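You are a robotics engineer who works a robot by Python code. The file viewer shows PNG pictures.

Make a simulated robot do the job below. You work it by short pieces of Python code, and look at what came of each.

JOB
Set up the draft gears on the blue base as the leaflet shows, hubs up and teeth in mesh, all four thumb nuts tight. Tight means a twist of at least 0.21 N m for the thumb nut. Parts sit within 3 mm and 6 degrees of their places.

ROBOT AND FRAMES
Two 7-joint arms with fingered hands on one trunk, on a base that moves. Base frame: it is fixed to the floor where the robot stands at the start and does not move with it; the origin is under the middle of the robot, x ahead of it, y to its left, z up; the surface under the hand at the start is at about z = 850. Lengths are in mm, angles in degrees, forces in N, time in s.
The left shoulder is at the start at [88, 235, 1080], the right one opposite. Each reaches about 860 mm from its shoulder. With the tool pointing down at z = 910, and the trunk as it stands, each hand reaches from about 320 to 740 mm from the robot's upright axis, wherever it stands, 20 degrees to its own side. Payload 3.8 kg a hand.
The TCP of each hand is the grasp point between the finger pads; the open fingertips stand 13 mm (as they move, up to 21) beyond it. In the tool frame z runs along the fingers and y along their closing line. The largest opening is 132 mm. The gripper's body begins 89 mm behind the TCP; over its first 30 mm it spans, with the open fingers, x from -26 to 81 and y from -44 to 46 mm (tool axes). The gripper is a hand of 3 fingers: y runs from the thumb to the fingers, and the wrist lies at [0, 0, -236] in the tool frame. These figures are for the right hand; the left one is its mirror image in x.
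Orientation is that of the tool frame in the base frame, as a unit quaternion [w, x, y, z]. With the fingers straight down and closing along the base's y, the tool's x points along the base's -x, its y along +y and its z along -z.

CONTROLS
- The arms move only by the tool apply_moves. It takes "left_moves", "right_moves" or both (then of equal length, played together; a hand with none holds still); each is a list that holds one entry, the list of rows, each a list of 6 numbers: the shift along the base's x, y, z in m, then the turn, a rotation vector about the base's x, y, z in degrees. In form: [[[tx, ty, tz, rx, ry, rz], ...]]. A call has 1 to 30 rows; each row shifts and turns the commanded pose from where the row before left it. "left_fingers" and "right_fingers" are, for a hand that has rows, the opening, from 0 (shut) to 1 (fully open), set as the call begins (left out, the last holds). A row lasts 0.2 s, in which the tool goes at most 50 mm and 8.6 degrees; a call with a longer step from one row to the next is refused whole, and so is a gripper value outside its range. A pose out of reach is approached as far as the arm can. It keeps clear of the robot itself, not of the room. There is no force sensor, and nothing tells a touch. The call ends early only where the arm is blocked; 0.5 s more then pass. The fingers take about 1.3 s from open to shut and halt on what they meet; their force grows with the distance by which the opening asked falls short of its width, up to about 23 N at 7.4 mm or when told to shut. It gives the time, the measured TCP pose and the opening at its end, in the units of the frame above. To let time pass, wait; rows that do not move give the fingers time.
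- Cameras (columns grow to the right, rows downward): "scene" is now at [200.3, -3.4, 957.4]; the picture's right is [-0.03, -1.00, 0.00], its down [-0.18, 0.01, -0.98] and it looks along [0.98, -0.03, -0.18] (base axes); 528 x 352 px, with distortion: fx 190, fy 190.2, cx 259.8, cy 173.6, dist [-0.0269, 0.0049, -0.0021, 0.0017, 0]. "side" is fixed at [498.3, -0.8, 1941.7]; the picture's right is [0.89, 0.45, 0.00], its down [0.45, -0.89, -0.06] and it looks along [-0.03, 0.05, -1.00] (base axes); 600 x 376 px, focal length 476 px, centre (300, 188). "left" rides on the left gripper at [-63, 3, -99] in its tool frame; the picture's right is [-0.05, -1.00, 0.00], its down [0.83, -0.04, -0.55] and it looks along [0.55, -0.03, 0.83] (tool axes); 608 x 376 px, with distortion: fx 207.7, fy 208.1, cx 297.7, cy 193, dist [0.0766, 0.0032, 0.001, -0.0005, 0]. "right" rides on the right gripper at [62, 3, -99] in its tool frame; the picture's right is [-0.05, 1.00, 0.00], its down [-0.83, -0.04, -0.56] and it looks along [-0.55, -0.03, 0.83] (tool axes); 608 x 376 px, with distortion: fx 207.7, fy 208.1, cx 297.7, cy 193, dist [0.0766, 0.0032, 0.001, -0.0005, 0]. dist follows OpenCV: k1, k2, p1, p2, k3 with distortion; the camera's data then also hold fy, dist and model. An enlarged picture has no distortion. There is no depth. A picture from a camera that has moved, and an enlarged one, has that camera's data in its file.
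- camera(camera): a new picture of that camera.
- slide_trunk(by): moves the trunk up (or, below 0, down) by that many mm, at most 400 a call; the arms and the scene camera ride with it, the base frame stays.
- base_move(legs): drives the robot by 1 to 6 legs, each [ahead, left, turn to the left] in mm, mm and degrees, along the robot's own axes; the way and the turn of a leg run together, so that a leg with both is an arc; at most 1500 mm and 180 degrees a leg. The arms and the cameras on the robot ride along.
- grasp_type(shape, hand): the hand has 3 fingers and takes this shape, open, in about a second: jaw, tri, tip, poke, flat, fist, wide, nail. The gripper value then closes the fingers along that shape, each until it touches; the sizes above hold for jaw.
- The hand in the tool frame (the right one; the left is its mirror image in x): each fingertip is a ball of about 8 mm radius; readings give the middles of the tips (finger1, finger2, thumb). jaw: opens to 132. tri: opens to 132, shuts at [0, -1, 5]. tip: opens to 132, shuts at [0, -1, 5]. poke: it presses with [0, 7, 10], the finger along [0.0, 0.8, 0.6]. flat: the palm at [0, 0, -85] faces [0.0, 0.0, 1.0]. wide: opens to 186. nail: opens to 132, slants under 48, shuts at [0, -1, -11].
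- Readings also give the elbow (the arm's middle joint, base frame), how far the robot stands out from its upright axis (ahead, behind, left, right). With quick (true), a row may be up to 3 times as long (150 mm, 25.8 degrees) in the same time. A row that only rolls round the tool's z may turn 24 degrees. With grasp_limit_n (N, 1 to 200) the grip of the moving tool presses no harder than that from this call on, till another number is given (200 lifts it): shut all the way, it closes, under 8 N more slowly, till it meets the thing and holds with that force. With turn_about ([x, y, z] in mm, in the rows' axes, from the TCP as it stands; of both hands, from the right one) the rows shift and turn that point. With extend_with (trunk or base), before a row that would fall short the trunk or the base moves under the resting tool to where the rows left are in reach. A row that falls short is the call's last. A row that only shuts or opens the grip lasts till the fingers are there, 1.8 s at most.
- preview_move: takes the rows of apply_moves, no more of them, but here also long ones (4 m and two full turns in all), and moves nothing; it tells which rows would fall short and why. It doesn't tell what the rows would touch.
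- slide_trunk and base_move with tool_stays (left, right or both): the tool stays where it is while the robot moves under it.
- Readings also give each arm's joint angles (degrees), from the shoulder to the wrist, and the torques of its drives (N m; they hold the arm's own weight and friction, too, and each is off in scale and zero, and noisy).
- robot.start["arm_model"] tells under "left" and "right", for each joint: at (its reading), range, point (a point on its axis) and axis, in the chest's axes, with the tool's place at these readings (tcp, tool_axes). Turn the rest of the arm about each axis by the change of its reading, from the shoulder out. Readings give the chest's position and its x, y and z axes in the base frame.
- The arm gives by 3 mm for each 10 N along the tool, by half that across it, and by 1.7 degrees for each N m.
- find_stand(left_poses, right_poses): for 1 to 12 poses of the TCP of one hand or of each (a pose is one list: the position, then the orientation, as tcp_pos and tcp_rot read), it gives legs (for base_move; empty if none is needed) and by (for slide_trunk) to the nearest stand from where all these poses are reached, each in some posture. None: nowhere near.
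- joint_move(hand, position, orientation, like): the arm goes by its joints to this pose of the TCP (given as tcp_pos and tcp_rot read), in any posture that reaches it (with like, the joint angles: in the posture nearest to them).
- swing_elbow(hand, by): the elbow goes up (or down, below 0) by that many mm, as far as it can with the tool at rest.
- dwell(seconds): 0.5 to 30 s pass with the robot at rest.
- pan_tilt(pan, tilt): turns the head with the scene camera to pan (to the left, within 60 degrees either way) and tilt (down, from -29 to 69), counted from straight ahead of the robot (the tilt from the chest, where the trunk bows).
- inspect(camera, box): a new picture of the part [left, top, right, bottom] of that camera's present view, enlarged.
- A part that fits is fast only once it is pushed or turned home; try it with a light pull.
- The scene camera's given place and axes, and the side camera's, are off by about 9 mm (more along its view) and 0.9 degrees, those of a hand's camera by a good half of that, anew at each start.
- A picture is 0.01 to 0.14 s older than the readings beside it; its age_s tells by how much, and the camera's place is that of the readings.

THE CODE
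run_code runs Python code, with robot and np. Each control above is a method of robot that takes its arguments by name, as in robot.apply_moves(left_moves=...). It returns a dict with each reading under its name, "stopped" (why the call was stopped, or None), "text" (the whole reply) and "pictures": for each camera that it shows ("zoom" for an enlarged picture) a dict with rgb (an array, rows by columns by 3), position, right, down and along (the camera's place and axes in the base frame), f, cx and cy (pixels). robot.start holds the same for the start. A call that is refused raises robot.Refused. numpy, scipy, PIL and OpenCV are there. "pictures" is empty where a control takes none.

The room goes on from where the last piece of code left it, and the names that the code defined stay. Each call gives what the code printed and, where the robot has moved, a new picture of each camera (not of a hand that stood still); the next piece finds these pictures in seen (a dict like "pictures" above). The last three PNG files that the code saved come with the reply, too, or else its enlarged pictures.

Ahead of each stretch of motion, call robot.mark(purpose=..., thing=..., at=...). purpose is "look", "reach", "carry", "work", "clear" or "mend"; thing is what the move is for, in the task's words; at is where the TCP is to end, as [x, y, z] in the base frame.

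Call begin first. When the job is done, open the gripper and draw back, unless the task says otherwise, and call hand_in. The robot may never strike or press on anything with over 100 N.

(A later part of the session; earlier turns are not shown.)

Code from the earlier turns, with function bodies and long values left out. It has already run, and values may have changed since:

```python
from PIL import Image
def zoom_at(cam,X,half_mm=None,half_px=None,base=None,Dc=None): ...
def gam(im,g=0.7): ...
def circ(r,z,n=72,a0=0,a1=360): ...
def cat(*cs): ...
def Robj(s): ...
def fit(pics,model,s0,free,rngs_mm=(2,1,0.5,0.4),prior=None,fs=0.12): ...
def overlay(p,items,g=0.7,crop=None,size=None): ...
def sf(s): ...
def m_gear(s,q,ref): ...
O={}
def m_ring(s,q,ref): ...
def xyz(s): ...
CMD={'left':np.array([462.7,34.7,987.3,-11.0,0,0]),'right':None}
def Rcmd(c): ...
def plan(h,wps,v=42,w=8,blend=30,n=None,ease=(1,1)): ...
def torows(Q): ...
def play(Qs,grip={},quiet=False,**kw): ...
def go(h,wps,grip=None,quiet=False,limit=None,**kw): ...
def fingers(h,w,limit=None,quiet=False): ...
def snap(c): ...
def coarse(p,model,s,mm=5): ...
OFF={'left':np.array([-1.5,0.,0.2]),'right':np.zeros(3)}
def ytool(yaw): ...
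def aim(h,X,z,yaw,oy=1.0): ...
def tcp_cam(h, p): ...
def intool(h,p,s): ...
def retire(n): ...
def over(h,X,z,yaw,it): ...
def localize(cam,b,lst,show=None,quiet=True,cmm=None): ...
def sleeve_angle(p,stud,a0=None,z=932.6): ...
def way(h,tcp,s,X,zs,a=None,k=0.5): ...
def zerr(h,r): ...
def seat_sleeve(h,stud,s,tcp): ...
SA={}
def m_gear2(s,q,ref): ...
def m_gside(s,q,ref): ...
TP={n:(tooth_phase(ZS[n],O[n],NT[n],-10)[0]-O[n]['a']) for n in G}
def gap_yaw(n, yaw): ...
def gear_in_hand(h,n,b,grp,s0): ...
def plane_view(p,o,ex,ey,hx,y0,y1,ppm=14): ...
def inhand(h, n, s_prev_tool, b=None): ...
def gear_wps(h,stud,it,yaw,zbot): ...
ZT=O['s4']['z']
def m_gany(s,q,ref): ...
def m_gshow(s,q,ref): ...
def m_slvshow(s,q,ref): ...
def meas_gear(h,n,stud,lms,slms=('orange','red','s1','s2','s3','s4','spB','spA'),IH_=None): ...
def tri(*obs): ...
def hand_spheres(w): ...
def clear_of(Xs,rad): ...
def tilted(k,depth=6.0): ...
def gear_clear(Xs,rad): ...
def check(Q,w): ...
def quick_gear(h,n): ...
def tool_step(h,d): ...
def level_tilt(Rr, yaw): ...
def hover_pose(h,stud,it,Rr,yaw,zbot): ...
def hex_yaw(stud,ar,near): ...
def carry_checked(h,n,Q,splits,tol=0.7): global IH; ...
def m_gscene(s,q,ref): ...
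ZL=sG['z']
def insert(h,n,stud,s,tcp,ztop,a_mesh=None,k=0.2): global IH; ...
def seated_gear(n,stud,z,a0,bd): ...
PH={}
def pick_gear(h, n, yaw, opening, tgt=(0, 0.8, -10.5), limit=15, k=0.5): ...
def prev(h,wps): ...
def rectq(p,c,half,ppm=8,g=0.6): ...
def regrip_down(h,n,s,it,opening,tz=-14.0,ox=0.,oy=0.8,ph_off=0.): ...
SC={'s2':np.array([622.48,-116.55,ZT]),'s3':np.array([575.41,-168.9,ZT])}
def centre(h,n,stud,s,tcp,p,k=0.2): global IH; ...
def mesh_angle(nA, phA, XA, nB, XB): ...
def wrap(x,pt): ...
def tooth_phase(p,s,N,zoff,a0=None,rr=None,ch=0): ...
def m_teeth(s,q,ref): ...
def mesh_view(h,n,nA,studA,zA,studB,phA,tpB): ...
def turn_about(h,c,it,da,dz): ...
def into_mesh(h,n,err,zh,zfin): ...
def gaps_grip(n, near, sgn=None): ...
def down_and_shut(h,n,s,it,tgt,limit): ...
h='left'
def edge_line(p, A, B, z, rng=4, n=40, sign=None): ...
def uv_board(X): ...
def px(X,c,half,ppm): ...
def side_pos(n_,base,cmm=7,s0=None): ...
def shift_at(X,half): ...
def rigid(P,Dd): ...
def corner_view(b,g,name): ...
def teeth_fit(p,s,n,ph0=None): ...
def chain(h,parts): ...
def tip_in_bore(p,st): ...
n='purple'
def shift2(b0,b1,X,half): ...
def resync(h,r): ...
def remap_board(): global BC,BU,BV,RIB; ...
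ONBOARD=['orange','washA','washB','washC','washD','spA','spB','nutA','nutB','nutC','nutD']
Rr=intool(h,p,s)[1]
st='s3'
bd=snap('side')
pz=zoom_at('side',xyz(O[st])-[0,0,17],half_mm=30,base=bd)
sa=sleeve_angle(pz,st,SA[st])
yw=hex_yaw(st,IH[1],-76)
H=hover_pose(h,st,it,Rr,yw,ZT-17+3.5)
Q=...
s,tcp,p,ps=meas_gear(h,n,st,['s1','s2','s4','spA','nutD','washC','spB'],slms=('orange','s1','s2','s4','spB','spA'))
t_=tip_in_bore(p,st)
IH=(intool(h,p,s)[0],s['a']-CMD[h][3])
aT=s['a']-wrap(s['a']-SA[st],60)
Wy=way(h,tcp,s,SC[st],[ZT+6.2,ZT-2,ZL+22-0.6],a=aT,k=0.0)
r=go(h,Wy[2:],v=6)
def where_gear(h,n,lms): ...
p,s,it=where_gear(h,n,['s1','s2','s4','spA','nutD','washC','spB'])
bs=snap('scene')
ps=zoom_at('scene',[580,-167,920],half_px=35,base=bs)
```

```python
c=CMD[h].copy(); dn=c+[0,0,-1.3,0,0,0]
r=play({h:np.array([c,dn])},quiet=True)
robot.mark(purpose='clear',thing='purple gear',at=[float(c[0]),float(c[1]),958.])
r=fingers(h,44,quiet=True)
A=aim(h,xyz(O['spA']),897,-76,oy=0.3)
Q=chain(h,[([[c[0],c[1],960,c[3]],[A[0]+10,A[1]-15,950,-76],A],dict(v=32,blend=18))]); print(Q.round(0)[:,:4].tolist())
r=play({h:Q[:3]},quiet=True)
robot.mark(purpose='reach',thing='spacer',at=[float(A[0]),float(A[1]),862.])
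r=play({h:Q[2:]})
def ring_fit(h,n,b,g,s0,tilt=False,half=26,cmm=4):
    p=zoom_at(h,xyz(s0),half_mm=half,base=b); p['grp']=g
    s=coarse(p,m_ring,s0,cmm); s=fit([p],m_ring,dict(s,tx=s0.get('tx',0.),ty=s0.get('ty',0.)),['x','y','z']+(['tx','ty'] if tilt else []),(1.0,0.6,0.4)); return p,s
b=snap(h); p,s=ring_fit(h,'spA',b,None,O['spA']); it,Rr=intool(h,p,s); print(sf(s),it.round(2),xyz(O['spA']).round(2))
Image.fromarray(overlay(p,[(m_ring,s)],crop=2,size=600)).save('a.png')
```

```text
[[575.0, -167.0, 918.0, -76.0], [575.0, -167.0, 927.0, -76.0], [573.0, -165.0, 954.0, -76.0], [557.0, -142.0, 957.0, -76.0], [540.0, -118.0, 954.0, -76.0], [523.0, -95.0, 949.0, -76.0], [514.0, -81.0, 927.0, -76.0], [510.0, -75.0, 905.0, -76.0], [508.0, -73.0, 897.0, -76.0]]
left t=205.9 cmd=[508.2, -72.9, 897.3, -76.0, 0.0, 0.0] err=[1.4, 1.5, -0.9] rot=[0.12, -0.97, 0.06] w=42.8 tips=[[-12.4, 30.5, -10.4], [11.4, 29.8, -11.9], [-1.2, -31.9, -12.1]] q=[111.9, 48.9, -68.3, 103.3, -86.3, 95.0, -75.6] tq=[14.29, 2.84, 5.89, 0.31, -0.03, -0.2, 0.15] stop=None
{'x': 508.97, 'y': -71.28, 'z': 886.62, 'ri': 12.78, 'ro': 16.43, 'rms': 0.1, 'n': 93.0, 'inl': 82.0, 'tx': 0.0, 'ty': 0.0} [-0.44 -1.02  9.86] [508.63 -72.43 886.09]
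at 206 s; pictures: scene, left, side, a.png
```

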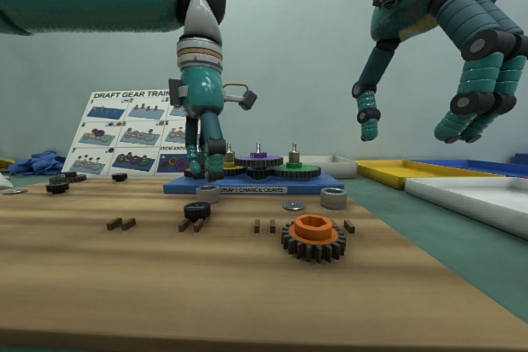

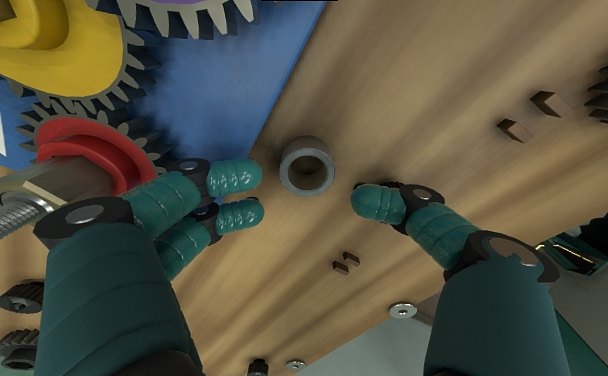

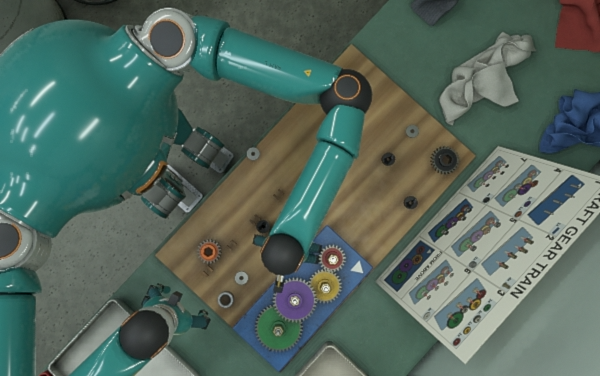

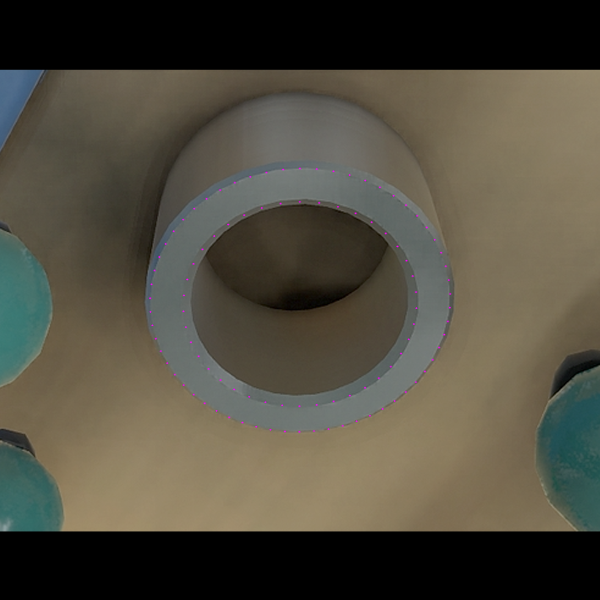

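```python
def nail_spheres(w):
    S_=[]
    for x,sg_,r0 in ((12,1,8),(-12,1,8),(0,-1,8.7)):
        y=w/2+8.5; kn=[(y,-15.5,r0),(y+19,-26,10.5),(0.5*y+40,-55,12),(38,-95,12)]
        for dx in (-4,4): S_.append([x+dx,sg_*(y-2.5),-7,2])
        for (ya,za,ra),(yb,zb,rb) in zip(kn[:-1],kn[1:]):
            for t in np.linspace(0,1,5): S_.append([x,sg_*(ya+(yb-ya)*t),za+(zb-za)*t,ra+(rb-ra)*t])
    return np.array(S_)
c=CMD[h].copy(); X=0.5*(c[:3]+Rcmd(c)@it)+0.5*(xyz(O['spA'])-OFF[h]); print(X)
yw=-24; G_=list(X[:2]-0.3*ytool(yw)[:2])+[861.5,yw]
r=go(h,[G_[:2]+[888,-34],G_[:2]+[878,yw],G_],v=10,w=8.4,blend=4)
b=snap(h); p,s=ring_fit(h,'spA',b,None,O['spA']); it,Rr=intool(h,p,s); print('down',sf(s),it.round(2))
d=it-np.array([0,0.3,0]); d[2]=0; d*=np.abs(d)>1.0
if np.any(d): r=go(h,[tool_step(h,d)],n=1)
r=fingers(h,0,limit=14)
b=snap(h); p,s=ring_fit(h,'spA',b,None,s,tilt=True); it,Rr=intool(h,p,s); print('shut',sf(s),it.round(2))
Image.fromarray(overlay(p,[(m_ring,s)],crop=2,size=600)).save('a.png')
```

```text
[507.94782319 -73.19808488 886.91311727]
left t=208.2 cmd=[507.8, -73.5, 861.5, -24.0, 0.0, 0.0] err=[-0.1, 1.6, -1.1] rot=[0.81, -0.05, 0.1] w=42.8 tips=[[-12.4, 30.5, -10.4], [11.4, 29.8, -11.9], [-1.2, -31.9, -12.1]] q=[111.4, 48.5, -72.3, 103.4, -87.5, 91.5, -23.3] tq=[14.35, 1.91, 5.75, 0.3, 0.05, -0.13, 0.09] stop=None
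down {'x': 508.07, 'y': -71.63, 'z': 886.68, 'ri': 12.78, 'ro': 16.43, 'rms': 0.1, 'n': 100.0, 'inl': 100.0, 'tx': 0.0, 'ty': 0.0} [ -0.82   1.25 -25.74]
left t=209.5 cmd=[507.8, -73.5, 861.5, -24.0, 0.0, 0.0] err=[-0.0, 1.7, -0.9] rot=[0.81, -0.05, -0.01] w=26.2 tips=[[-12.5, 19.5, -10.9], [12.8, 18.6, -10.9], [0.3, -23.9, -12.8]] q=[111.4, 48.5, -72.3, 103.4, -87.5, 91.5, -23.3] tq=[14.65, 1.43, 5.81, -0.09, -0.01, -0.08, 0.18] stop=None
shut {'x': 508.23, 'y': -72.56, 'z': 887.41, 'ri': 12.78, 'ro': 16.43, 'rms': 0.12, 'n': 91.0, 'inl': 90.0, 'tx': -0.72, 'ty': 1.03} [ -1.35   0.33 -26.22]
at 210 s; pictures: scene, left, side, a.png
```

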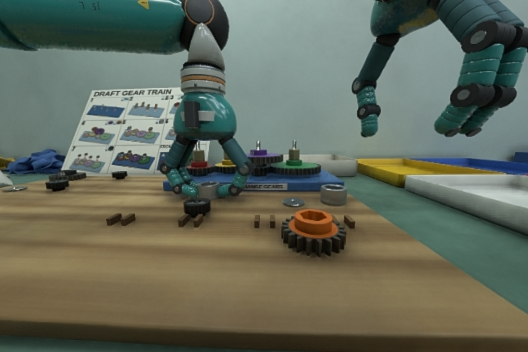

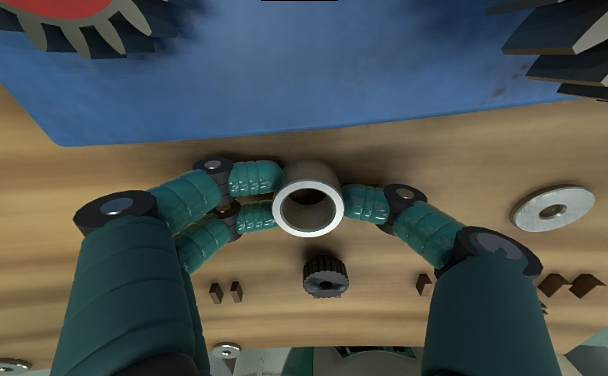

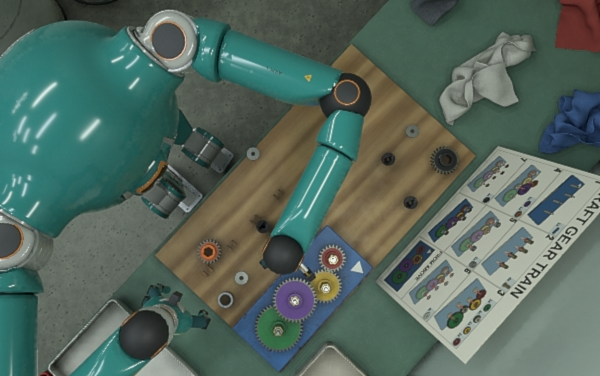

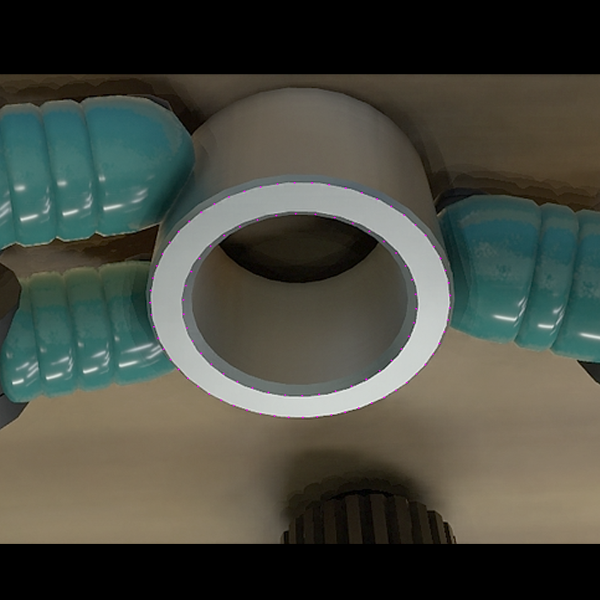

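```python
IHL=(it.copy(),0); retire('spA'); ONBOARD.remove('spA'); c=CMD['left'].copy()
aO=O['orange']['a']; phP=wrap(-17.68+TP['purple'],10)
for k in range(3):
    aa=SA['s2']+60*k; print('turn',round(wrap(aa-aO,360),1),'mesh residual',round(wrap(mesh_angle('purple',phP,xyz(O['s3']),'orange',xyz(O['s2']))-(aa+TP['orange']),18),2), round(wrap(mesh_angle('purple',phP,xyz(O['s3']),'orange',xyz(O['s2']))-(aa-180+TP['orange']),18),2))
robot.mark(purpose='reach',thing='orange gear',at=[float(O['orange']['x']),float(O['orange']['y']),872.])
r=robot.grasp_type(shape='nail',hand='right')
A=aim('right',xyz(O['orange']),897,85,oy=0.3)
QL=plan('left',[[c[0]-3,c[1]+1,900,c[3]],[520,20,925,-45],[560,140,935,-70]],v=36,blend=20)
QR=plan('right',[[A[0]+2,A[1]-12,935,85],A],v=16,blend=25,n=len(QL)+1)
print(len(QL),len(QR))
r=play({'left':QL,'right':QR},{'right':41})
h='right'; n='orange'
b=snap(h); p,s=gear_in_hand(h,n,b,None,dict(O[n])); it,Rr=intool(h,p,s); print(sf(s),it.round(2),xyz(O[n]).round(2))
tf=teeth_fit(p,s,n,s['a']+TP[n]); print('TP change',wrap(tf['ph']-s['a']-TP[n],18),tf['inl'],tf['n'])
Image.fromarray(overlay(p,[(m_gear,s),(m_teeth,tf)],crop=1.6,size=600)).save('a.png')
```

```text
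turn -18.6 mesh residual -3.21 -3.21
turn 41.4 mesh residual 8.79 8.79
turn 101.4 mesh residual 2.79 2.79
10 12
left t=213.1 cmd=[560.0, 140.0, 935.0, -70.0, 0.0, 0.0] err=[-0.3, 0.7, -1.0] rot=[0.43, -0.58, 0.27] w=24.4 tips=[[-12.5, 19.5, -10.9], [12.8, 18.6, -10.9], [-0.2, -23.4, -11.2]] q=[103.0, 81.7, -61.6, 108.6, -80.3, 96.1, -96.5] tq=[11.89, 3.29, 5.67, -0.4, 0.0, -0.1, 0.18] stop=None
right t=213.1 cmd=[360.0, -165.6, 897.3, 85.0, 0.0, 0.0] err=[0.2, -1.5, -1.3] rot=[0.0, 0.0, 0.06] w=40.8 tips=[[11.7, 27.8, -10.9], [-11.9, 27.7, -10.6], [-0.1, -30.2, -12.0]] q=[114.8, 54.6, -71.2, 130.1, -81.2, 89.0, 95.2] tq=[12.42, 3.76, 5.52, -0.49, 0.05, -0.03, -0.03] stop=None
{'x': 358.95, 'y': -167.38, 'z': 886.93, 'a': 51.15, 'af': 20.6, 'rd': 20.62, 'hh': 10.0, 'rms': 0.03, 'n': 105.0, 'inl': 104.0, 'rh': 16.0, 'tx': 0.28, 'ty': 0.09} [-0.1  -0.04  9.78] [ 360.03 -165.91  886.18]
TP change -0.2419459268672668 158 159
at 213 s; pictures: scene, right, left, side, a.png
```

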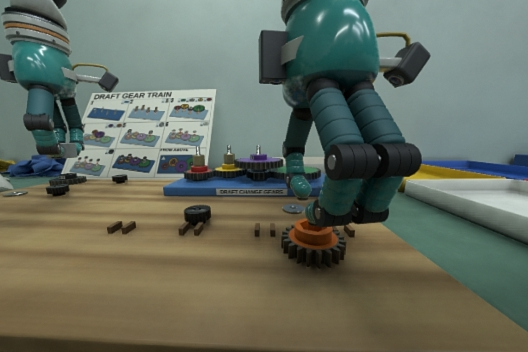

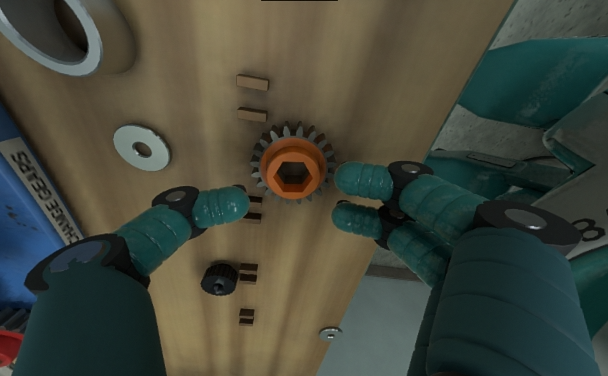

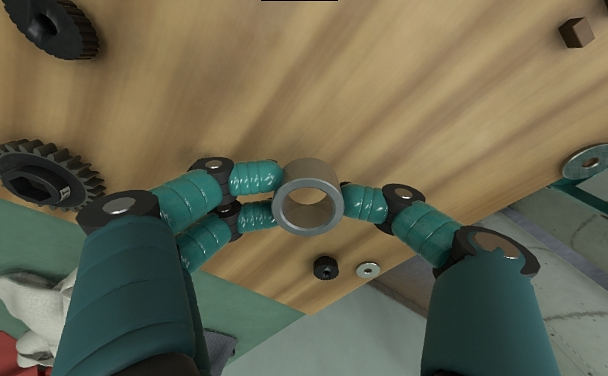

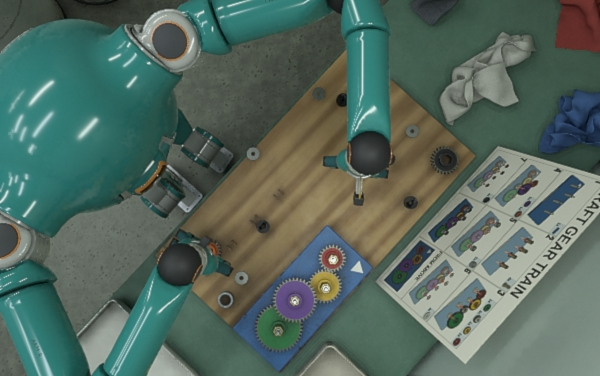

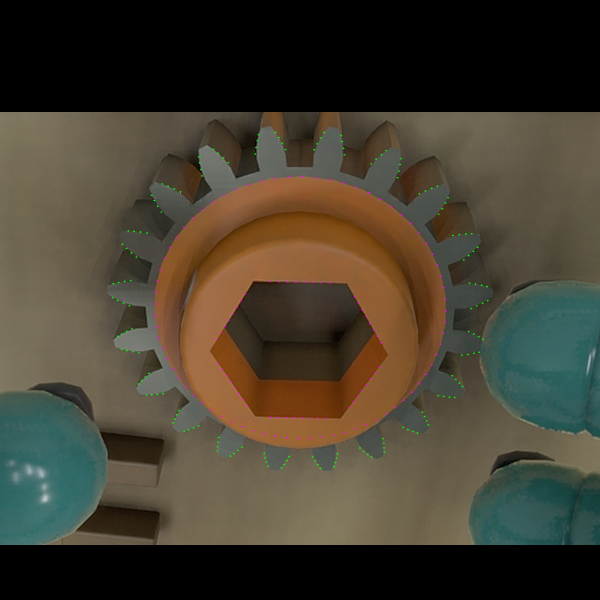

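```python
TP[n]+=wrap(tf['ph']-s['a']-TP[n],18); O[n]['a']=s['a']
bd=snap('side'); pP,sP,phP_=seated_gear('purple','s3',932.2,0,bd); print('purple',xyz(sP).round(2),phP_,phP)
pz=zoom_at('side',xyz(O['s2'])-[0,0,17],half_mm=30,base=bd); pz['grp']='side'; sa=sleeve_angle(pz,'s2',SA['s2']); print(sf(sa),SA['s2'])
r=go(h,[tool_step(h,[it[0],it[1]-0.3,it[2]+14.0])],v=11)
b=snap(h); p,s=gear_in_hand(h,n,b,None,dict(O[n])); it,Rr=intool(h,p,s); print('down',it.round(2),s['inl'],s['n'])
d=it-np.array([0,0.3,-14.3]); d[:2]*=np.abs(d[:2])>1.0; d[2]*=(d[2]>0.6)|(d[2]<-0.5)
if np.any(d): r=go(h,[tool_step(h,d)],n=1)
r=fingers(h,0,limit=200)
b=snap(h); p,s=gear_in_hand(h,n,b,None,s); it,Rr=intool(h,p,s); print('shut',sf(s),it.round(2),'tcp-cmd',(tcp_cam(h,b)[0]-CMD[h][:3]).round(2))
Image.fromarray(overlay(p,[(m_gear,s)],crop=2,size=700)).save('a.png')
```

```text
purple [ 575.99 -167.22  932.2 ] (np.float64(0.959455341099711), np.float64(0.2255064234708149), 36) 1.409919987311401
{'rb': 7.25, 'at': 17.9, 'af': 20.0, 'rf': 15.95, 'hf': 43.3, 'x': 622.27, 'y': -114.78, 'z': 932.6, 'a': 31.65, 'rms': 0.05, 'n': 50.0, 'inl': 50.0} 32.349088746874415
right t=214.4 cmd=[360.4, -165.6, 873.5, 85.0, 0.0, 0.0] err=[0.5, -0.7, -0.0] rot=[0.08, -0.08, 0.06] w=40.9 tips=[[11.7, 27.8, -10.9], [-12.1, 29.5, -11.0], [-0.1, -30.2, -12.0]] q=[112.3, 53.7, -73.2, 130.3, -85.1, 87.7, 95.5] tq=[12.36, 3.22, 5.46, -0.27, 0.02, -0.01, -0.01] stop=None
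down [  0.64   1.16 -13.94] 99 99
right t=215.8 cmd=[360.4, -165.6, 873.5, 85.0, 0.0, 0.0] err=[0.6, -0.8, -0.0] rot=[0.0, 0.0, 0.06] w=24.2 tips=[[12.4, 18.6, -10.5], [-12.1, 19.4, -11.8], [0.2, -21.9, -13.1]] q=[112.3, 53.7, -73.2, 130.3, -85.1, 87.7, 95.5] tq=[12.41, 3.27, 5.53, -0.71, -0.01, 0.02, -0.04] stop=None
shut {'x': 361.97, 'y': -167.24, 'z': 885.59, 'a': 50.91, 'af': 20.6, 'rd': 20.62, 'hh': 10.0, 'rms': 0.02, 'n': 81.0, 'inl': 80.0, 'rh': 16.0, 'tx': -0.06, 'ty': -0.21} [  0.71  -0.71 -13.74] tcp-cmd [ 0.95 -0.91 -1.67]
at 216 s; pictures: scene, right, side, a.png
```

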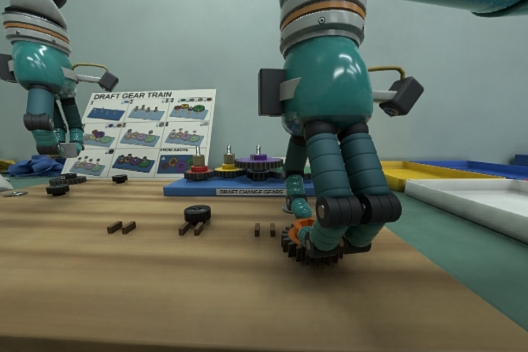

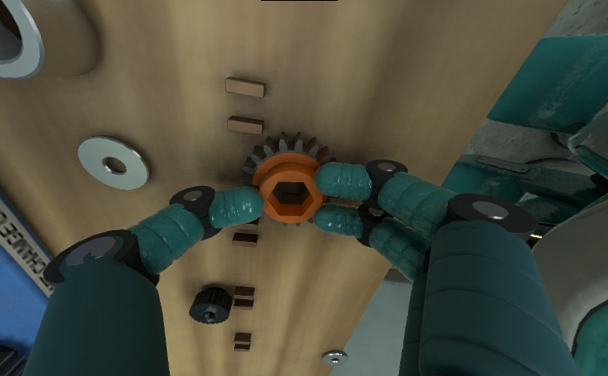

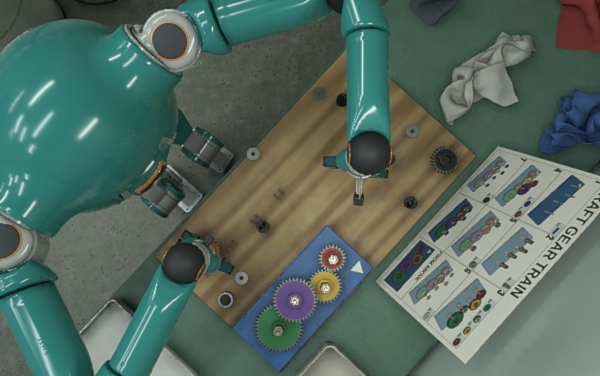

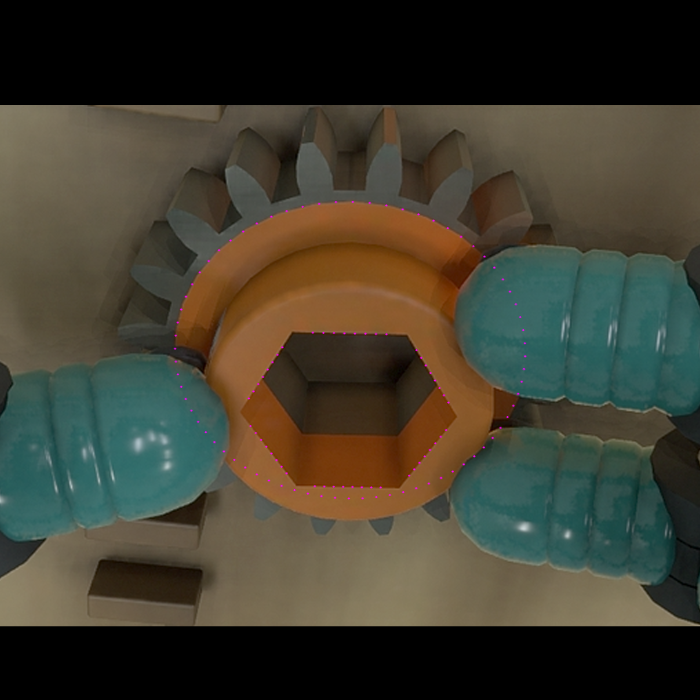

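```python
IH=(it,s['a']-CMD[h][3]); st='s2'; SA[st]=31.9; PH['purple']=1.1; retire('orange'); ONBOARD.remove('orange')
yw=hex_yaw(st,IH[1],66); H=hover_pose(h,st,it,Rr,yw,ZT-17+3.5); print(np.round(H,2))
c=CMD[h].copy()
Q=chain(h,[([[c[0],c[1],c[2]+10,c[3]]],dict(v=8)),([[385,-162,915,82],[530,-132,972,yw]+H[4:],[H[0],H[1],968,yw]+H[4:]],dict(v=36,blend=30)),([H],dict(v=12))]); print(Q.round(0)[:,:4].tolist())
print(robot.preview_move(right_moves=[torows(Q)])['text'].split('\n')[0])
robot.mark(purpose='carry',thing='orange gear',at=[float(H[0]),float(H[1]),918.5])
r=carry_checked(h,n,Q,[3])
s,tcp,p,ps=meas_gear(h,n,st,['s1','s3','s4','nutD','washC','spB','nutB','nutC'],slms=('s1','s3','s4','spB','nutD','washC'))
t_=tip_in_bore(p,st); print('tip',(xyz(t_)-xyz(O[st])).round(2),t_['inl'],t_['rms'], 'SC',(SC[st]-xyz(O[st])).round(2))
```

```text
[ 6.2166e+02 -1.1332e+02  9.4410e+02  6.5990e+01  8.0000e-02  1.8000e-01]
[[360.0, -166.0, 874.0, 85.0], [360.0, -166.0, 876.0, 85.0], [360.0, -166.0, 882.0, 85.0], [360.0, -166.0, 884.0, 85.0], [367.0, -165.0, 892.0, 84.0], [391.0, -161.0, 914.0, 81.0], [421.0, -154.0, 929.0, 78.0], [453.0, -148.0, 942.0, 74.0], [485.0, -141.0, 954.0, 71.0], [518.0, -135.0, 966.0, 68.0], [551.0, -128.0, 971.0, 66.0], [586.0, -121.0, 970.0, 66.0], [613.0, -115.0, 968.0, 66.0], [622.0, -113.0, 968.0, 66.0], [622.0, -113.0, 965.0, 66.0], [622.0, -113.0, 955.0, 66.0], [622.0, -113.0, 947.0, 66.0], [622.0, -113.0, 944.0, 66.0]]
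every row is in reach
[ 360. -166.  884.   85.    0.    0.] w 22.9 [  0.78  -0.57 -13.19] -34.0 80
[ 622. -113.  944.   66.    0.    0.] w 21.5 [  0.81  -0.85 -12.56] -34.4 76
Traceback (most recent call last):
  File "code133", line 7, in <module>
    r=carry_checked(h,n,Q,[3])
  File "code69", line 15, in carry_checked
    if it[2]-z0>tol or s['inl']<60: raise RuntimeError('slipping')
                                    ^^^^^^^^^^^^^^^^^^^^^^^^^^^^^^
RuntimeError: slipping
at 220 s; pictures: scene, right, side, 1255_zoom.png, 1258_zoom.png
```

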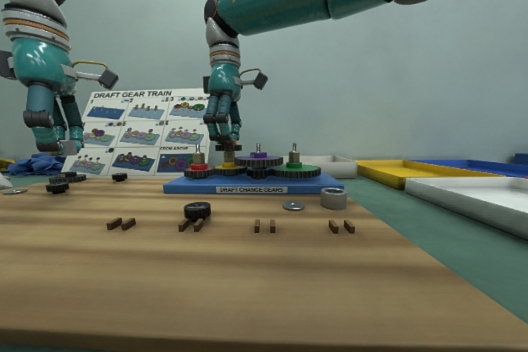

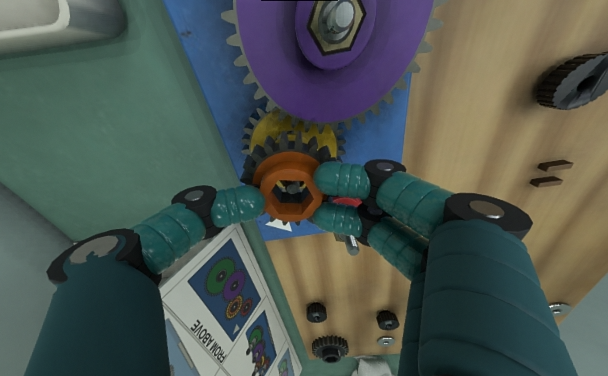

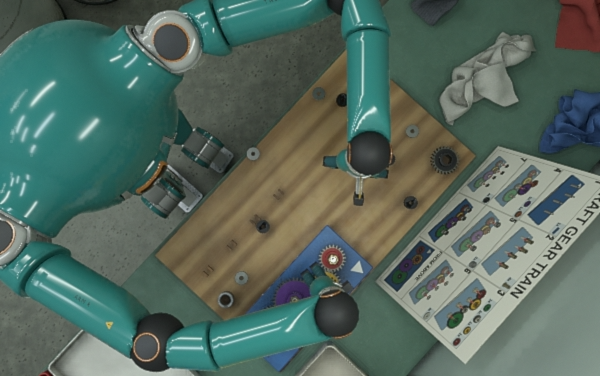

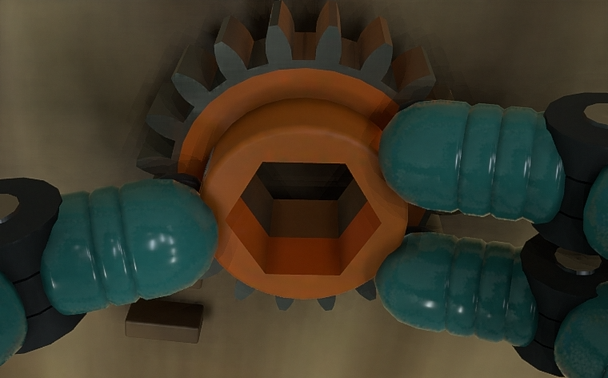

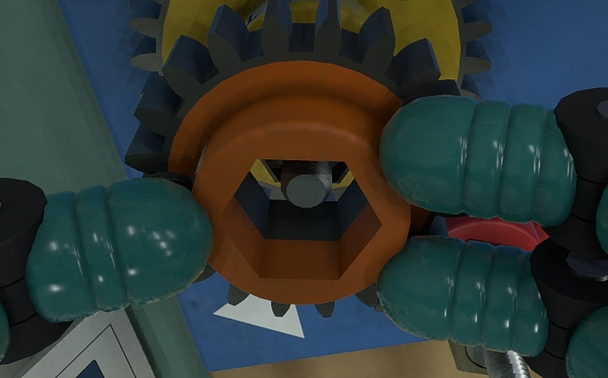

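```python
s,tcp,p,ps=meas_gear(h,n,st,['s1','s3','s4','nutD','washC','spB','nutB','nutC'],slms=('s1','s3','s4','spB','nutD','washC'))
t_=tip_in_bore(p,st); print('tip',(xyz(t_)-xyz(O[st])).round(2),t_['inl'],t_['rms'], 'SC',(SC[st]-xyz(O[st])).round(2))
```

```text
R72 [ 0.93  0.64 -0.13 -0.18 -0.07  0.06] {'s1': 0.09, 's3': 0.09, 'nutD': 0.08, 'nutB': 0.02, 'nutC': 0.04}
C73 [-0.29  0.07  0.11  0.03  0.01 -0.01] {'spB': 0.03, 'nutD': 0.03, 'washC': 0.06}
{'x': 623.52, 'y': -114.07, 'z': 955.96, 'a': 31.56, 'af': 20.6, 'rd': 20.62, 'hh': 10.0, 'rms': 0.02, 'n': 76.0, 'inl': 76.0, 'rh': 16.0, 'tx': 0.5, 'ty': 0.35}
bottom-sleevetop [1.02 0.7  1.93] hex diff -0.34 in tool [  0.79  -0.85 -12.54] tcp-cmd [ 1.33  0.3  -0.68]
tip [ 0.01 -0.    0.  ] 29 0.03271151695335511 SC [ 0.07 -0.07  0.01]
at 220 s; pictures: a.png, b.png
```

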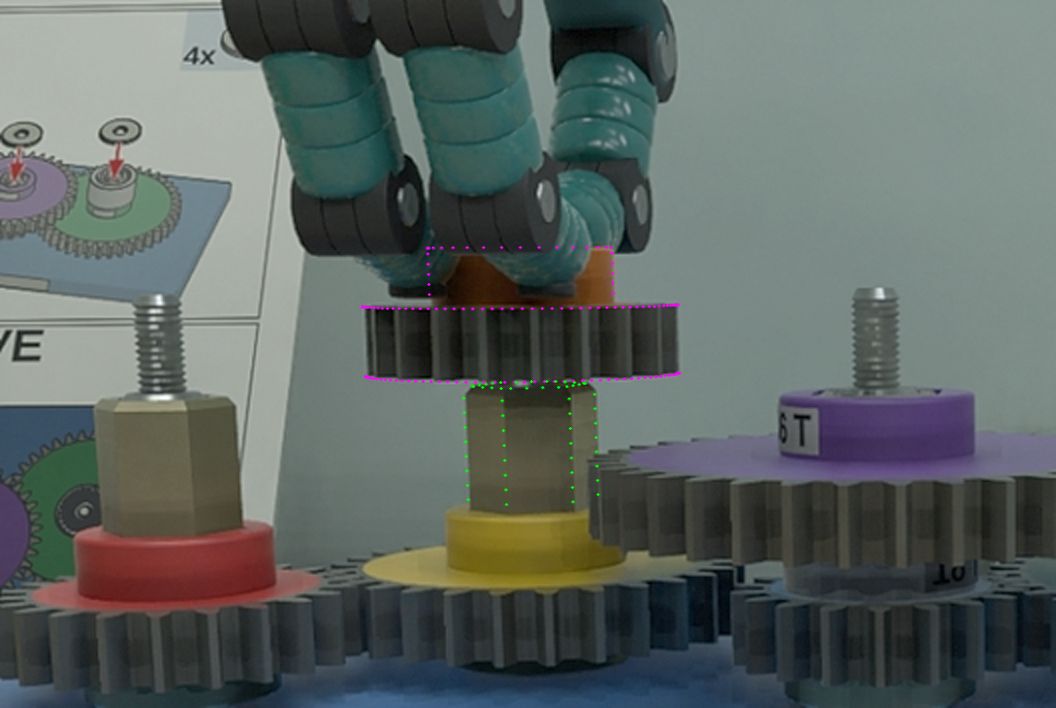

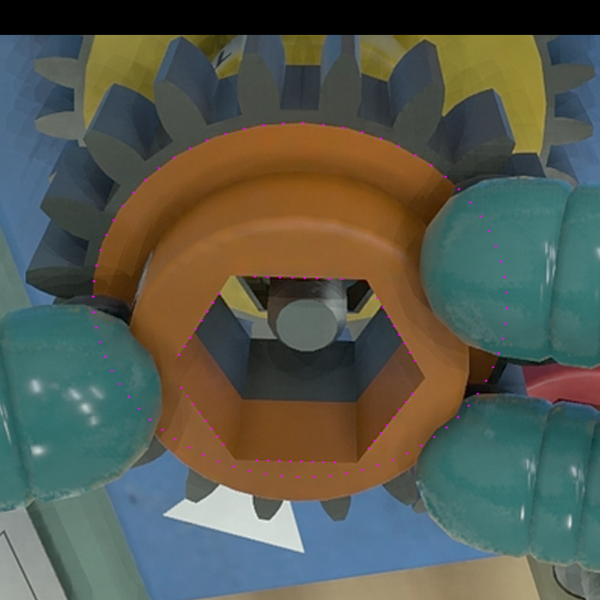

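```python
IH=(intool(h,p,s)[0],s['a']-CMD[h][3]); aT=s['a']-wrap(s['a']-SA[st],60)
dm=wrap(mesh_angle('purple',PH['purple'],xyz(O['s3']),n,xyz(O[st]))-(aT+TP[n]),18); print(aT,dm)
Wy=way(h,tcp,dict(s,tx=s['tx']*0.6,ty=s['ty']*0.6),SC[st],[ZT+6.4,ZT+6.0,ZT+0.3,ZL+22+14.3],a=[aT,aT,aT,aT+dm],k=0.1)
c=CMD[h].copy(); r=play({h:np.array([c,Wy[0],Wy[1],(Wy[1]+Wy[2])/2,Wy[2]])}); print('z err',zerr(h,r))
assert zerr(h,r)<2.0
r=go(h,Wy[3:],v=2.5,w=2.5); print('z err',zerr(h,r))
p,s,it=where_gear(h,n,['s1','s3','s4','nutD','nutB','nutC']); IH=(it,s['a']-CMD[h][3])
err,zh=mesh_view(h,n,'purple','s3',932.2,st,PH['purple'],TP[n])
```

```text
31.9 -1.961996529386738
right t=221.3 cmd=[620.7, -113.9, 937.4, 66.3, -0.2, -0.0] err=[1.4, -1.0, 0.3] rot=[0.16, -0.29, -0.15] w=21.5 tips=[[11.6, 18.8, -10.4], [-12.1, 19.1, -10.2], [-0.5, -22.0, -11.5]] q=[124.6, 24.8, -74.5, 52.6, -83.9, 96.1, 68.1] tq=[18.98, 5.49, 4.89, -0.23, -0.16, -0.08, 0.03] stop=None
z err 0.5674238361976223
right t=222.1 cmd=[620.7, -113.9, 934.6, 64.4, -0.2, -0.0] err=[-0.5, 0.2, 0.6] rot=[0.09, -0.2, 0.06] w=21.5 tips=[[11.6, 18.8, -10.4], [-12.4, 17.5, -10.9], [-0.5, -22.0, -11.5]] q=[124.4, 25.0, -74.6, 53.2, -84.0, 95.7, 70.3] tq=[18.32, 5.9, 4.88, -0.1, 0.0, 0.11, 0.04] stop=None
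z err 0.8873305322654688
R74 [ 0.27  0.43  0.1  -0.05  0.07  0.08] {'s1': 0.09, 's3': 0.05, 'nutB': 0.06, 'nutC': 0.02}
{'x': 621.98, 'y': -115.26, 'z': 946.69, 'a': 30.35, 'af': 20.6, 'rd': 20.62, 'hh': 10.0, 'rms': 0.02, 'n': 74.0, 'inl': 74.0, 'rh': 16.0, 'tx': 1.07, 'ty': -0.16} [  0.86  -0.96 -12.52]
A 0.85 was 1.1 t 3.85 41 48 | B -19.9 was -19.63 t 3.19 37 37 | z 946.7 turn still needed 0.26
at 222 s; pictures: scene, right, side, a.png
```

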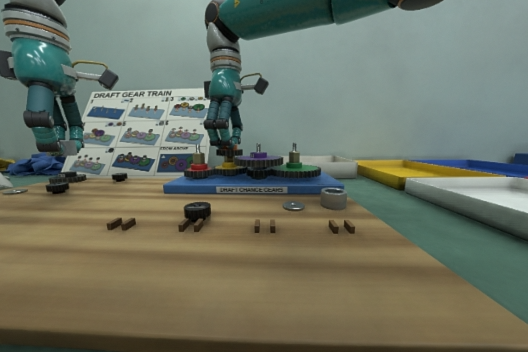

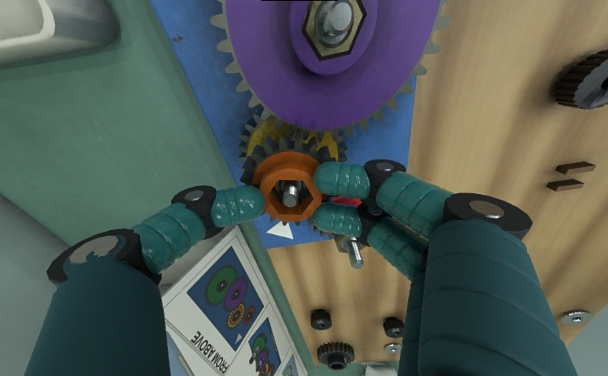

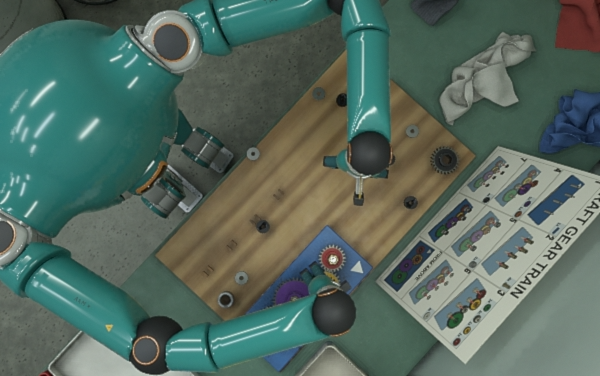

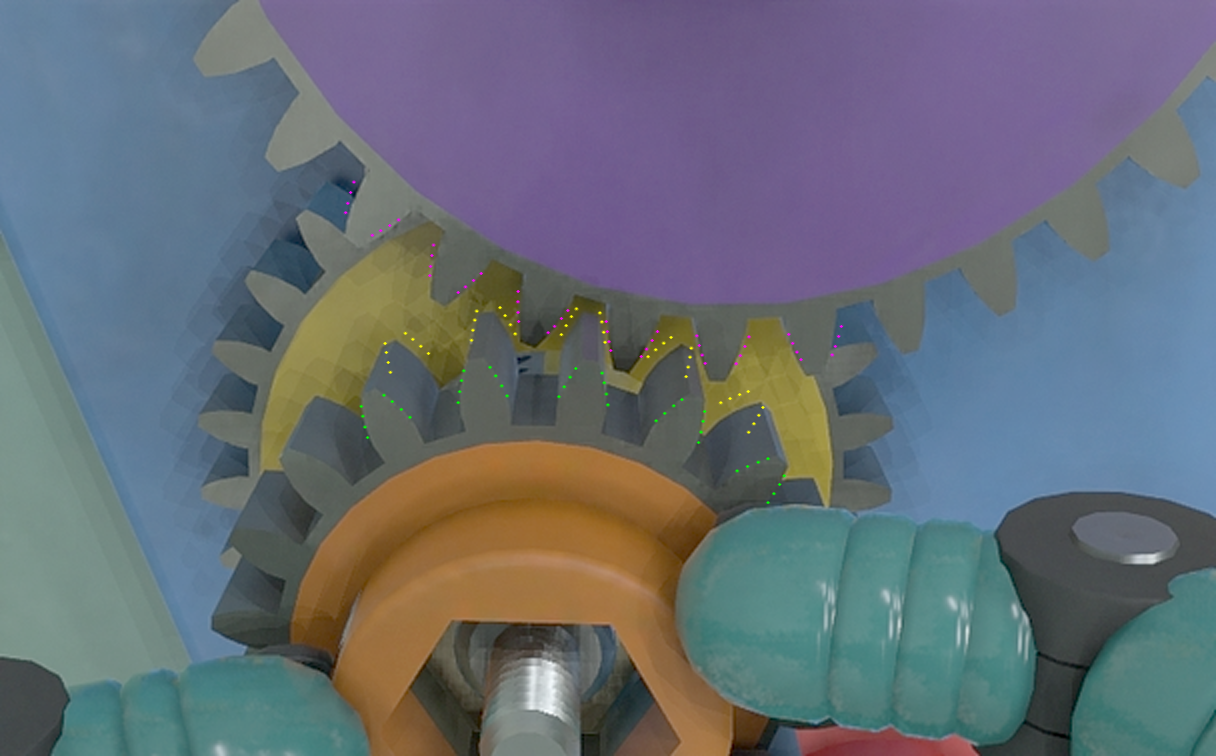

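```python
robot.mark(purpose='work',thing='orange gear into mesh with the purple gear',at=[621.,-113.6,920.])
c=CMD[h].copy(); off=np.r_[0.4,0.35,0,0,0,0]
r=go(h,[turn_about(h,c,IH[0],err,-0.6)+off,turn_about(h,c,IH[0],err,-7)+off],v=2.5,w=1.5,blend=0.3); print('z err',zerr(h,r)); assert zerr(h,r)<2.3
r=go(h,[turn_about(h,c,IH[0],err,932.2-0.4-s['z'])+off],v=4); print('z err',zerr(h,r))
p,s,it=where_gear(h,n,['s1','s3','s4','nutD','nutB','nutC'])
bs=snap('scene'); ps=zoom_at('scene',[610,-130,920],half_px=35,base=bs); Image.fromarray(gam(ps['rgb'],0.6)).resize((1056,704),Image.LANCZOS).save('b.png')
```

```text
right t=223.1 cmd=[621.1, -113.5, 927.6, 64.6, -0.2, -0.0] err=[0.4, -0.4, 0.4] rot=[0.09, -0.2, -0.2] w=21.5 tips=[[11.6, 18.8, -10.4], [-12.4, 17.5, -10.9], [-0.5, -22.0, -11.5]] q=[123.7, 24.9, -74.9, 53.4, -84.3, 95.1, 70.3] tq=[19.1, 5.27, 4.89, -0.33, -0.12, -0.04, 0.02] stop=None
z err 0.6873305322654233
right t=224.0 cmd=[621.1, -113.5, 919.7, 64.6, -0.2, -0.0] err=[-1.3, -1.2, 0.3] rot=[0.09, -0.2, -0.2] w=21.6 tips=[[11.6, 18.8, -10.4], [-12.4, 17.5, -10.9], [-0.5, -22.0, -11.5]] q=[123.1, 25.0, -75.1, 54.0, -84.5, 94.5, 70.6] tq=[17.6, 5.1, 4.66, 0.02, -0.06, -0.04, 0.04] stop=None
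z err 0.5784401274058155
R76 [ 1.18  0.81  0.12 -0.11  0.11  0.02] {'s1': 0.08, 's3': 0.04, 'nutB': 0.05, 'nutC': 0.04}
{'x': 622.19, 'y': -115.0, 'z': 932.38, 'a': 30.05, 'af': 20.6, 'rd': 20.62, 'hh': 10.0, 'rms': 0.03, 'n': 70.0, 'inl': 70.0, 'rh': 16.0, 'tx': 0.64, 'ty': -0.03} [  0.83  -0.95 -12.39]
at 224 s; pictures: scene, right, side, b.png
```

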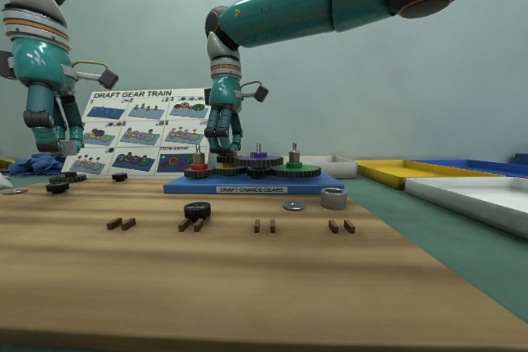

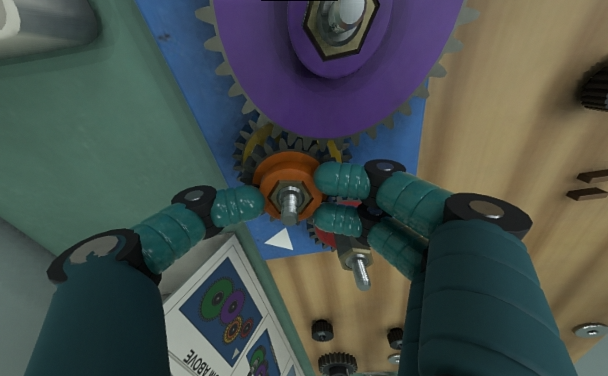

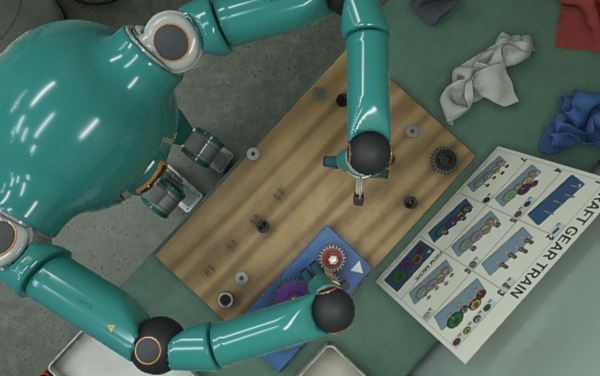

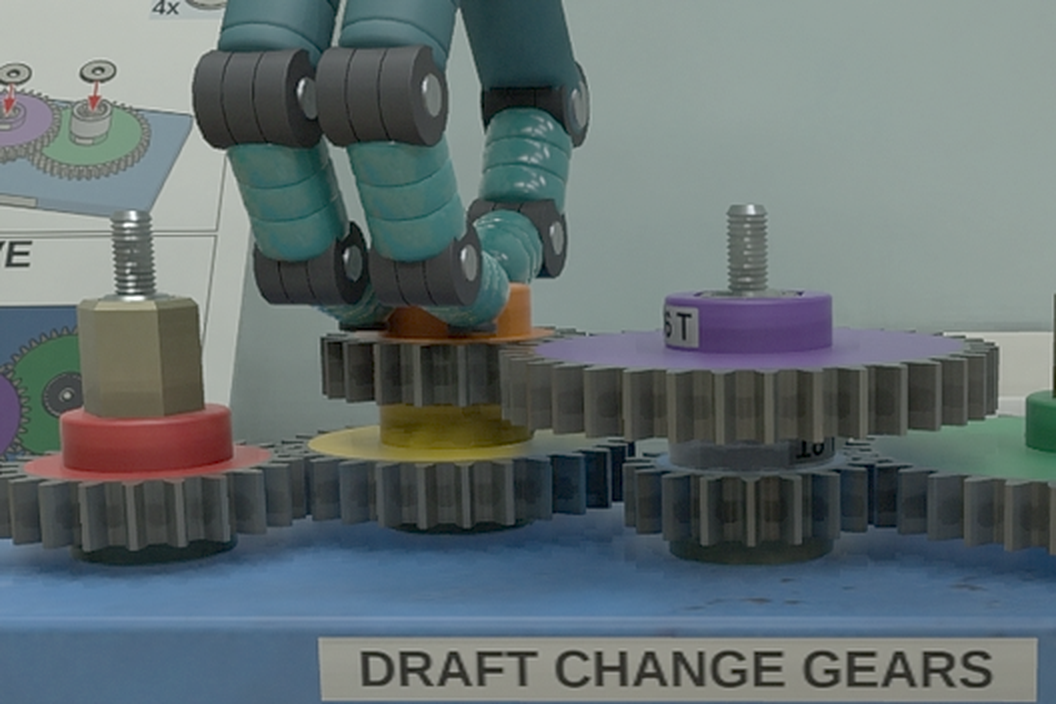

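```python
c=CMD['right'].copy()
robot.mark(purpose='clear',thing='orange gear',at=[float(c[0]),float(c[1]),960.])
r=fingers('right',45,quiet=True)
def ring_in_hand(h,n,it,b=None,g=None,tilt=True):
    b=b or snap(h); b['grp']=g; t,Rt=tcp_cam(h,b); X=t+Rt@it
    p,s=ring_fit(h,n,b,g,dict(O[n],x=X[0],y=X[1],z=X[2],tx=CMD[h][4],ty=CMD[h][5]),tilt=tilt); return p,s
p,s=ring_in_hand('left','spA',IHL[0]); itL,RrL=intool('left',p,s); print(sf(s),itL.round(2))
A=aim('right',xyz(O['spB']),897,122,oy=0.3)
QR=chain('right',[([[c[0],c[1],961,c[3]],[520,-195,958,92],[A[0]+6,A[1]+4,935,118],A],dict(v=36,blend=18))])
Hs=over('left',xyz(O['s1']),932.0,-78,itL)
QL=chain('left',[([[585,40,955,-75],Hs[:2]+[958,-78]],dict(v=34,blend=30)),([Hs],dict(v=12))])
print(QR.round(0)[:,:4].tolist()); print(QL.round(0)[:,:4].tolist())
r=play({'right':QR[:3]},quiet=True)
robot.mark(purpose='carry',thing='spacer (left hand to the first stud; right hand reaches for the other)',at=[float(Hs[0]),float(Hs[1]),907.])
r=play({'right':QR[2:],'left':np.vstack([QL[:1]]*1+[QL])})
def meas_ring(h,n,st,it,lms,hgt,zseat):
    b=snap(h); g=localize(h,b,lms); p,s=ring_in_hand(h,n,it,b,g); t,Rt=tcp_cam(h,p)
    bot=xyz(s)+Robj(s)@[0,0,-hgt]; print(sf(s)); print('bottom-seat',(bot-[O[st]['x'],O[st]['y'],zseat]).round(2),'in tool',intool(h,p,s)[0].round(2),'tcp-cmd',(t-CMD[h][:3]).round(2))
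    t_=tip_in_bore(p,st); print('tip',(xyz(t_)-xyz(O[st])).round(2),t_['inl'],round(t_['rms'],2))
    Image.fromarray(overlay(p,[(m_ring,s),(lambda s,q,ref:circ(3,0,20),t_)],crop=2,size=600)).save('a.png')
    bs=snap('scene'); ps=zoom_at('scene',[O[st]['x'],O[st]['y'],940],half_px=22,base=bs); ps['grp']=None
    Image.fromarray(overlay(ps,[(lambda s,q,ref:cat(circ(s['ro'],0,40),circ(s['ro'],-hgt,40)),s)])).save('b.png')
    return s,t,p
s,tcp,p=meas_ring('left','spA','s1',itL,['s2','s3','s4','nutB','nutC','nutD','washB'],22,932.05)
```

```text
{'x': 559.81, 'y': 140.18, 'z': 959.3, 'ri': 12.78, 'ro': 16.43, 'rms': 0.1, 'n': 82.0, 'inl': 81.0, 'tx': -0.37, 'ty': -0.23} [ -1.88  -0.15 -26.09]
[[621.0, -114.0, 920.0, 65.0], [621.0, -114.0, 930.0, 65.0], [615.0, -119.0, 959.0, 66.0], [589.0, -140.0, 960.0, 73.0], [563.0, -161.0, 959.0, 80.0], [536.0, -182.0, 958.0, 88.0], [512.0, -200.0, 955.0, 95.0], [491.0, -212.0, 949.0, 102.0], [470.0, -224.0, 942.0, 110.0], [450.0, -236.0, 931.0, 117.0], [443.0, -241.0, 906.0, 121.0], [442.0, -242.0, 897.0, 122.0]]
[[560.0, 140.0, 935.0, -70.0], [562.0, 131.0, 937.0, -70.0], [569.0, 102.0, 943.0, -72.0], [577.0, 72.0, 949.0, -73.0], [585.0, 42.0, 954.0, -75.0], [593.0, 11.0, 956.0, -76.0], [600.0, -20.0, 957.0, -77.0], [607.0, -44.0, 958.0, -78.0], [609.0, -52.0, 958.0, -78.0], [609.0, -52.0, 955.0, -78.0], [609.0, -52.0, 944.0, -78.0], [609.0, -52.0, 935.0, -78.0], [609.0, -52.0, 932.0, -78.0]]
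right t=228.9 cmd=[442.1, -241.8, 897.3, 122.0, 0.0, 0.0] err=[-0.1, -0.8, -1.7] rot=[0.51, -0.02, -0.15] w=43.6 tips=[[11.7, 31.1, -10.9], [-12.4, 29.7, -10.5], [-0.3, -31.8, -11.7]] q=[110.4, 63.5, -69.0, 116.4, -82.1, 91.6, 35.4] tq=[13.53, 4.04, 6.06, -0.72, 0.03, 0.04, 0.0] stop=None
left t=228.9 cmd=[608.9, -52.0, 932.3, -78.0, 0.0, 0.0] err=[1.1, 1.6, 0.3] rot=[-0.0, -0.73, 0.18] w=24.0 tips=[[-12.5, 19.5, -10.9], [12.8, 18.6, -10.9], [0.1, -23.2, -12.1]] q=[114.5, 47.9, -66.1, 81.0, -87.1, 99.5, -97.9] tq=[16.13, 2.22, 5.78, 0.75, 0.04, -0.23, 0.21] stop=None
L77 [-0.61  0.15  0.65 -0.03 -0.01  0.08] {'s2': 0.13, 'nutB': 0.07, 'nutD': 0.11}
{'x': 610.42, 'y': -51.8, 'z': 957.9, 'ri': 12.78, 'ro': 16.43, 'rms': 0.08, 'n': 81.0, 'inl': 79.0, 'tx': -2.01, 'ty': 0.42}
bottom-seat [1.06 0.86 3.86] in tool [ -1.89   0.34 -26.47] tcp-cmd [ 1.22  1.89 -0.88]
tip [-0.14  0.12  0.  ] 24 0.06
at 229 s; pictures: scene, right, left, side, a.png, b.png
```

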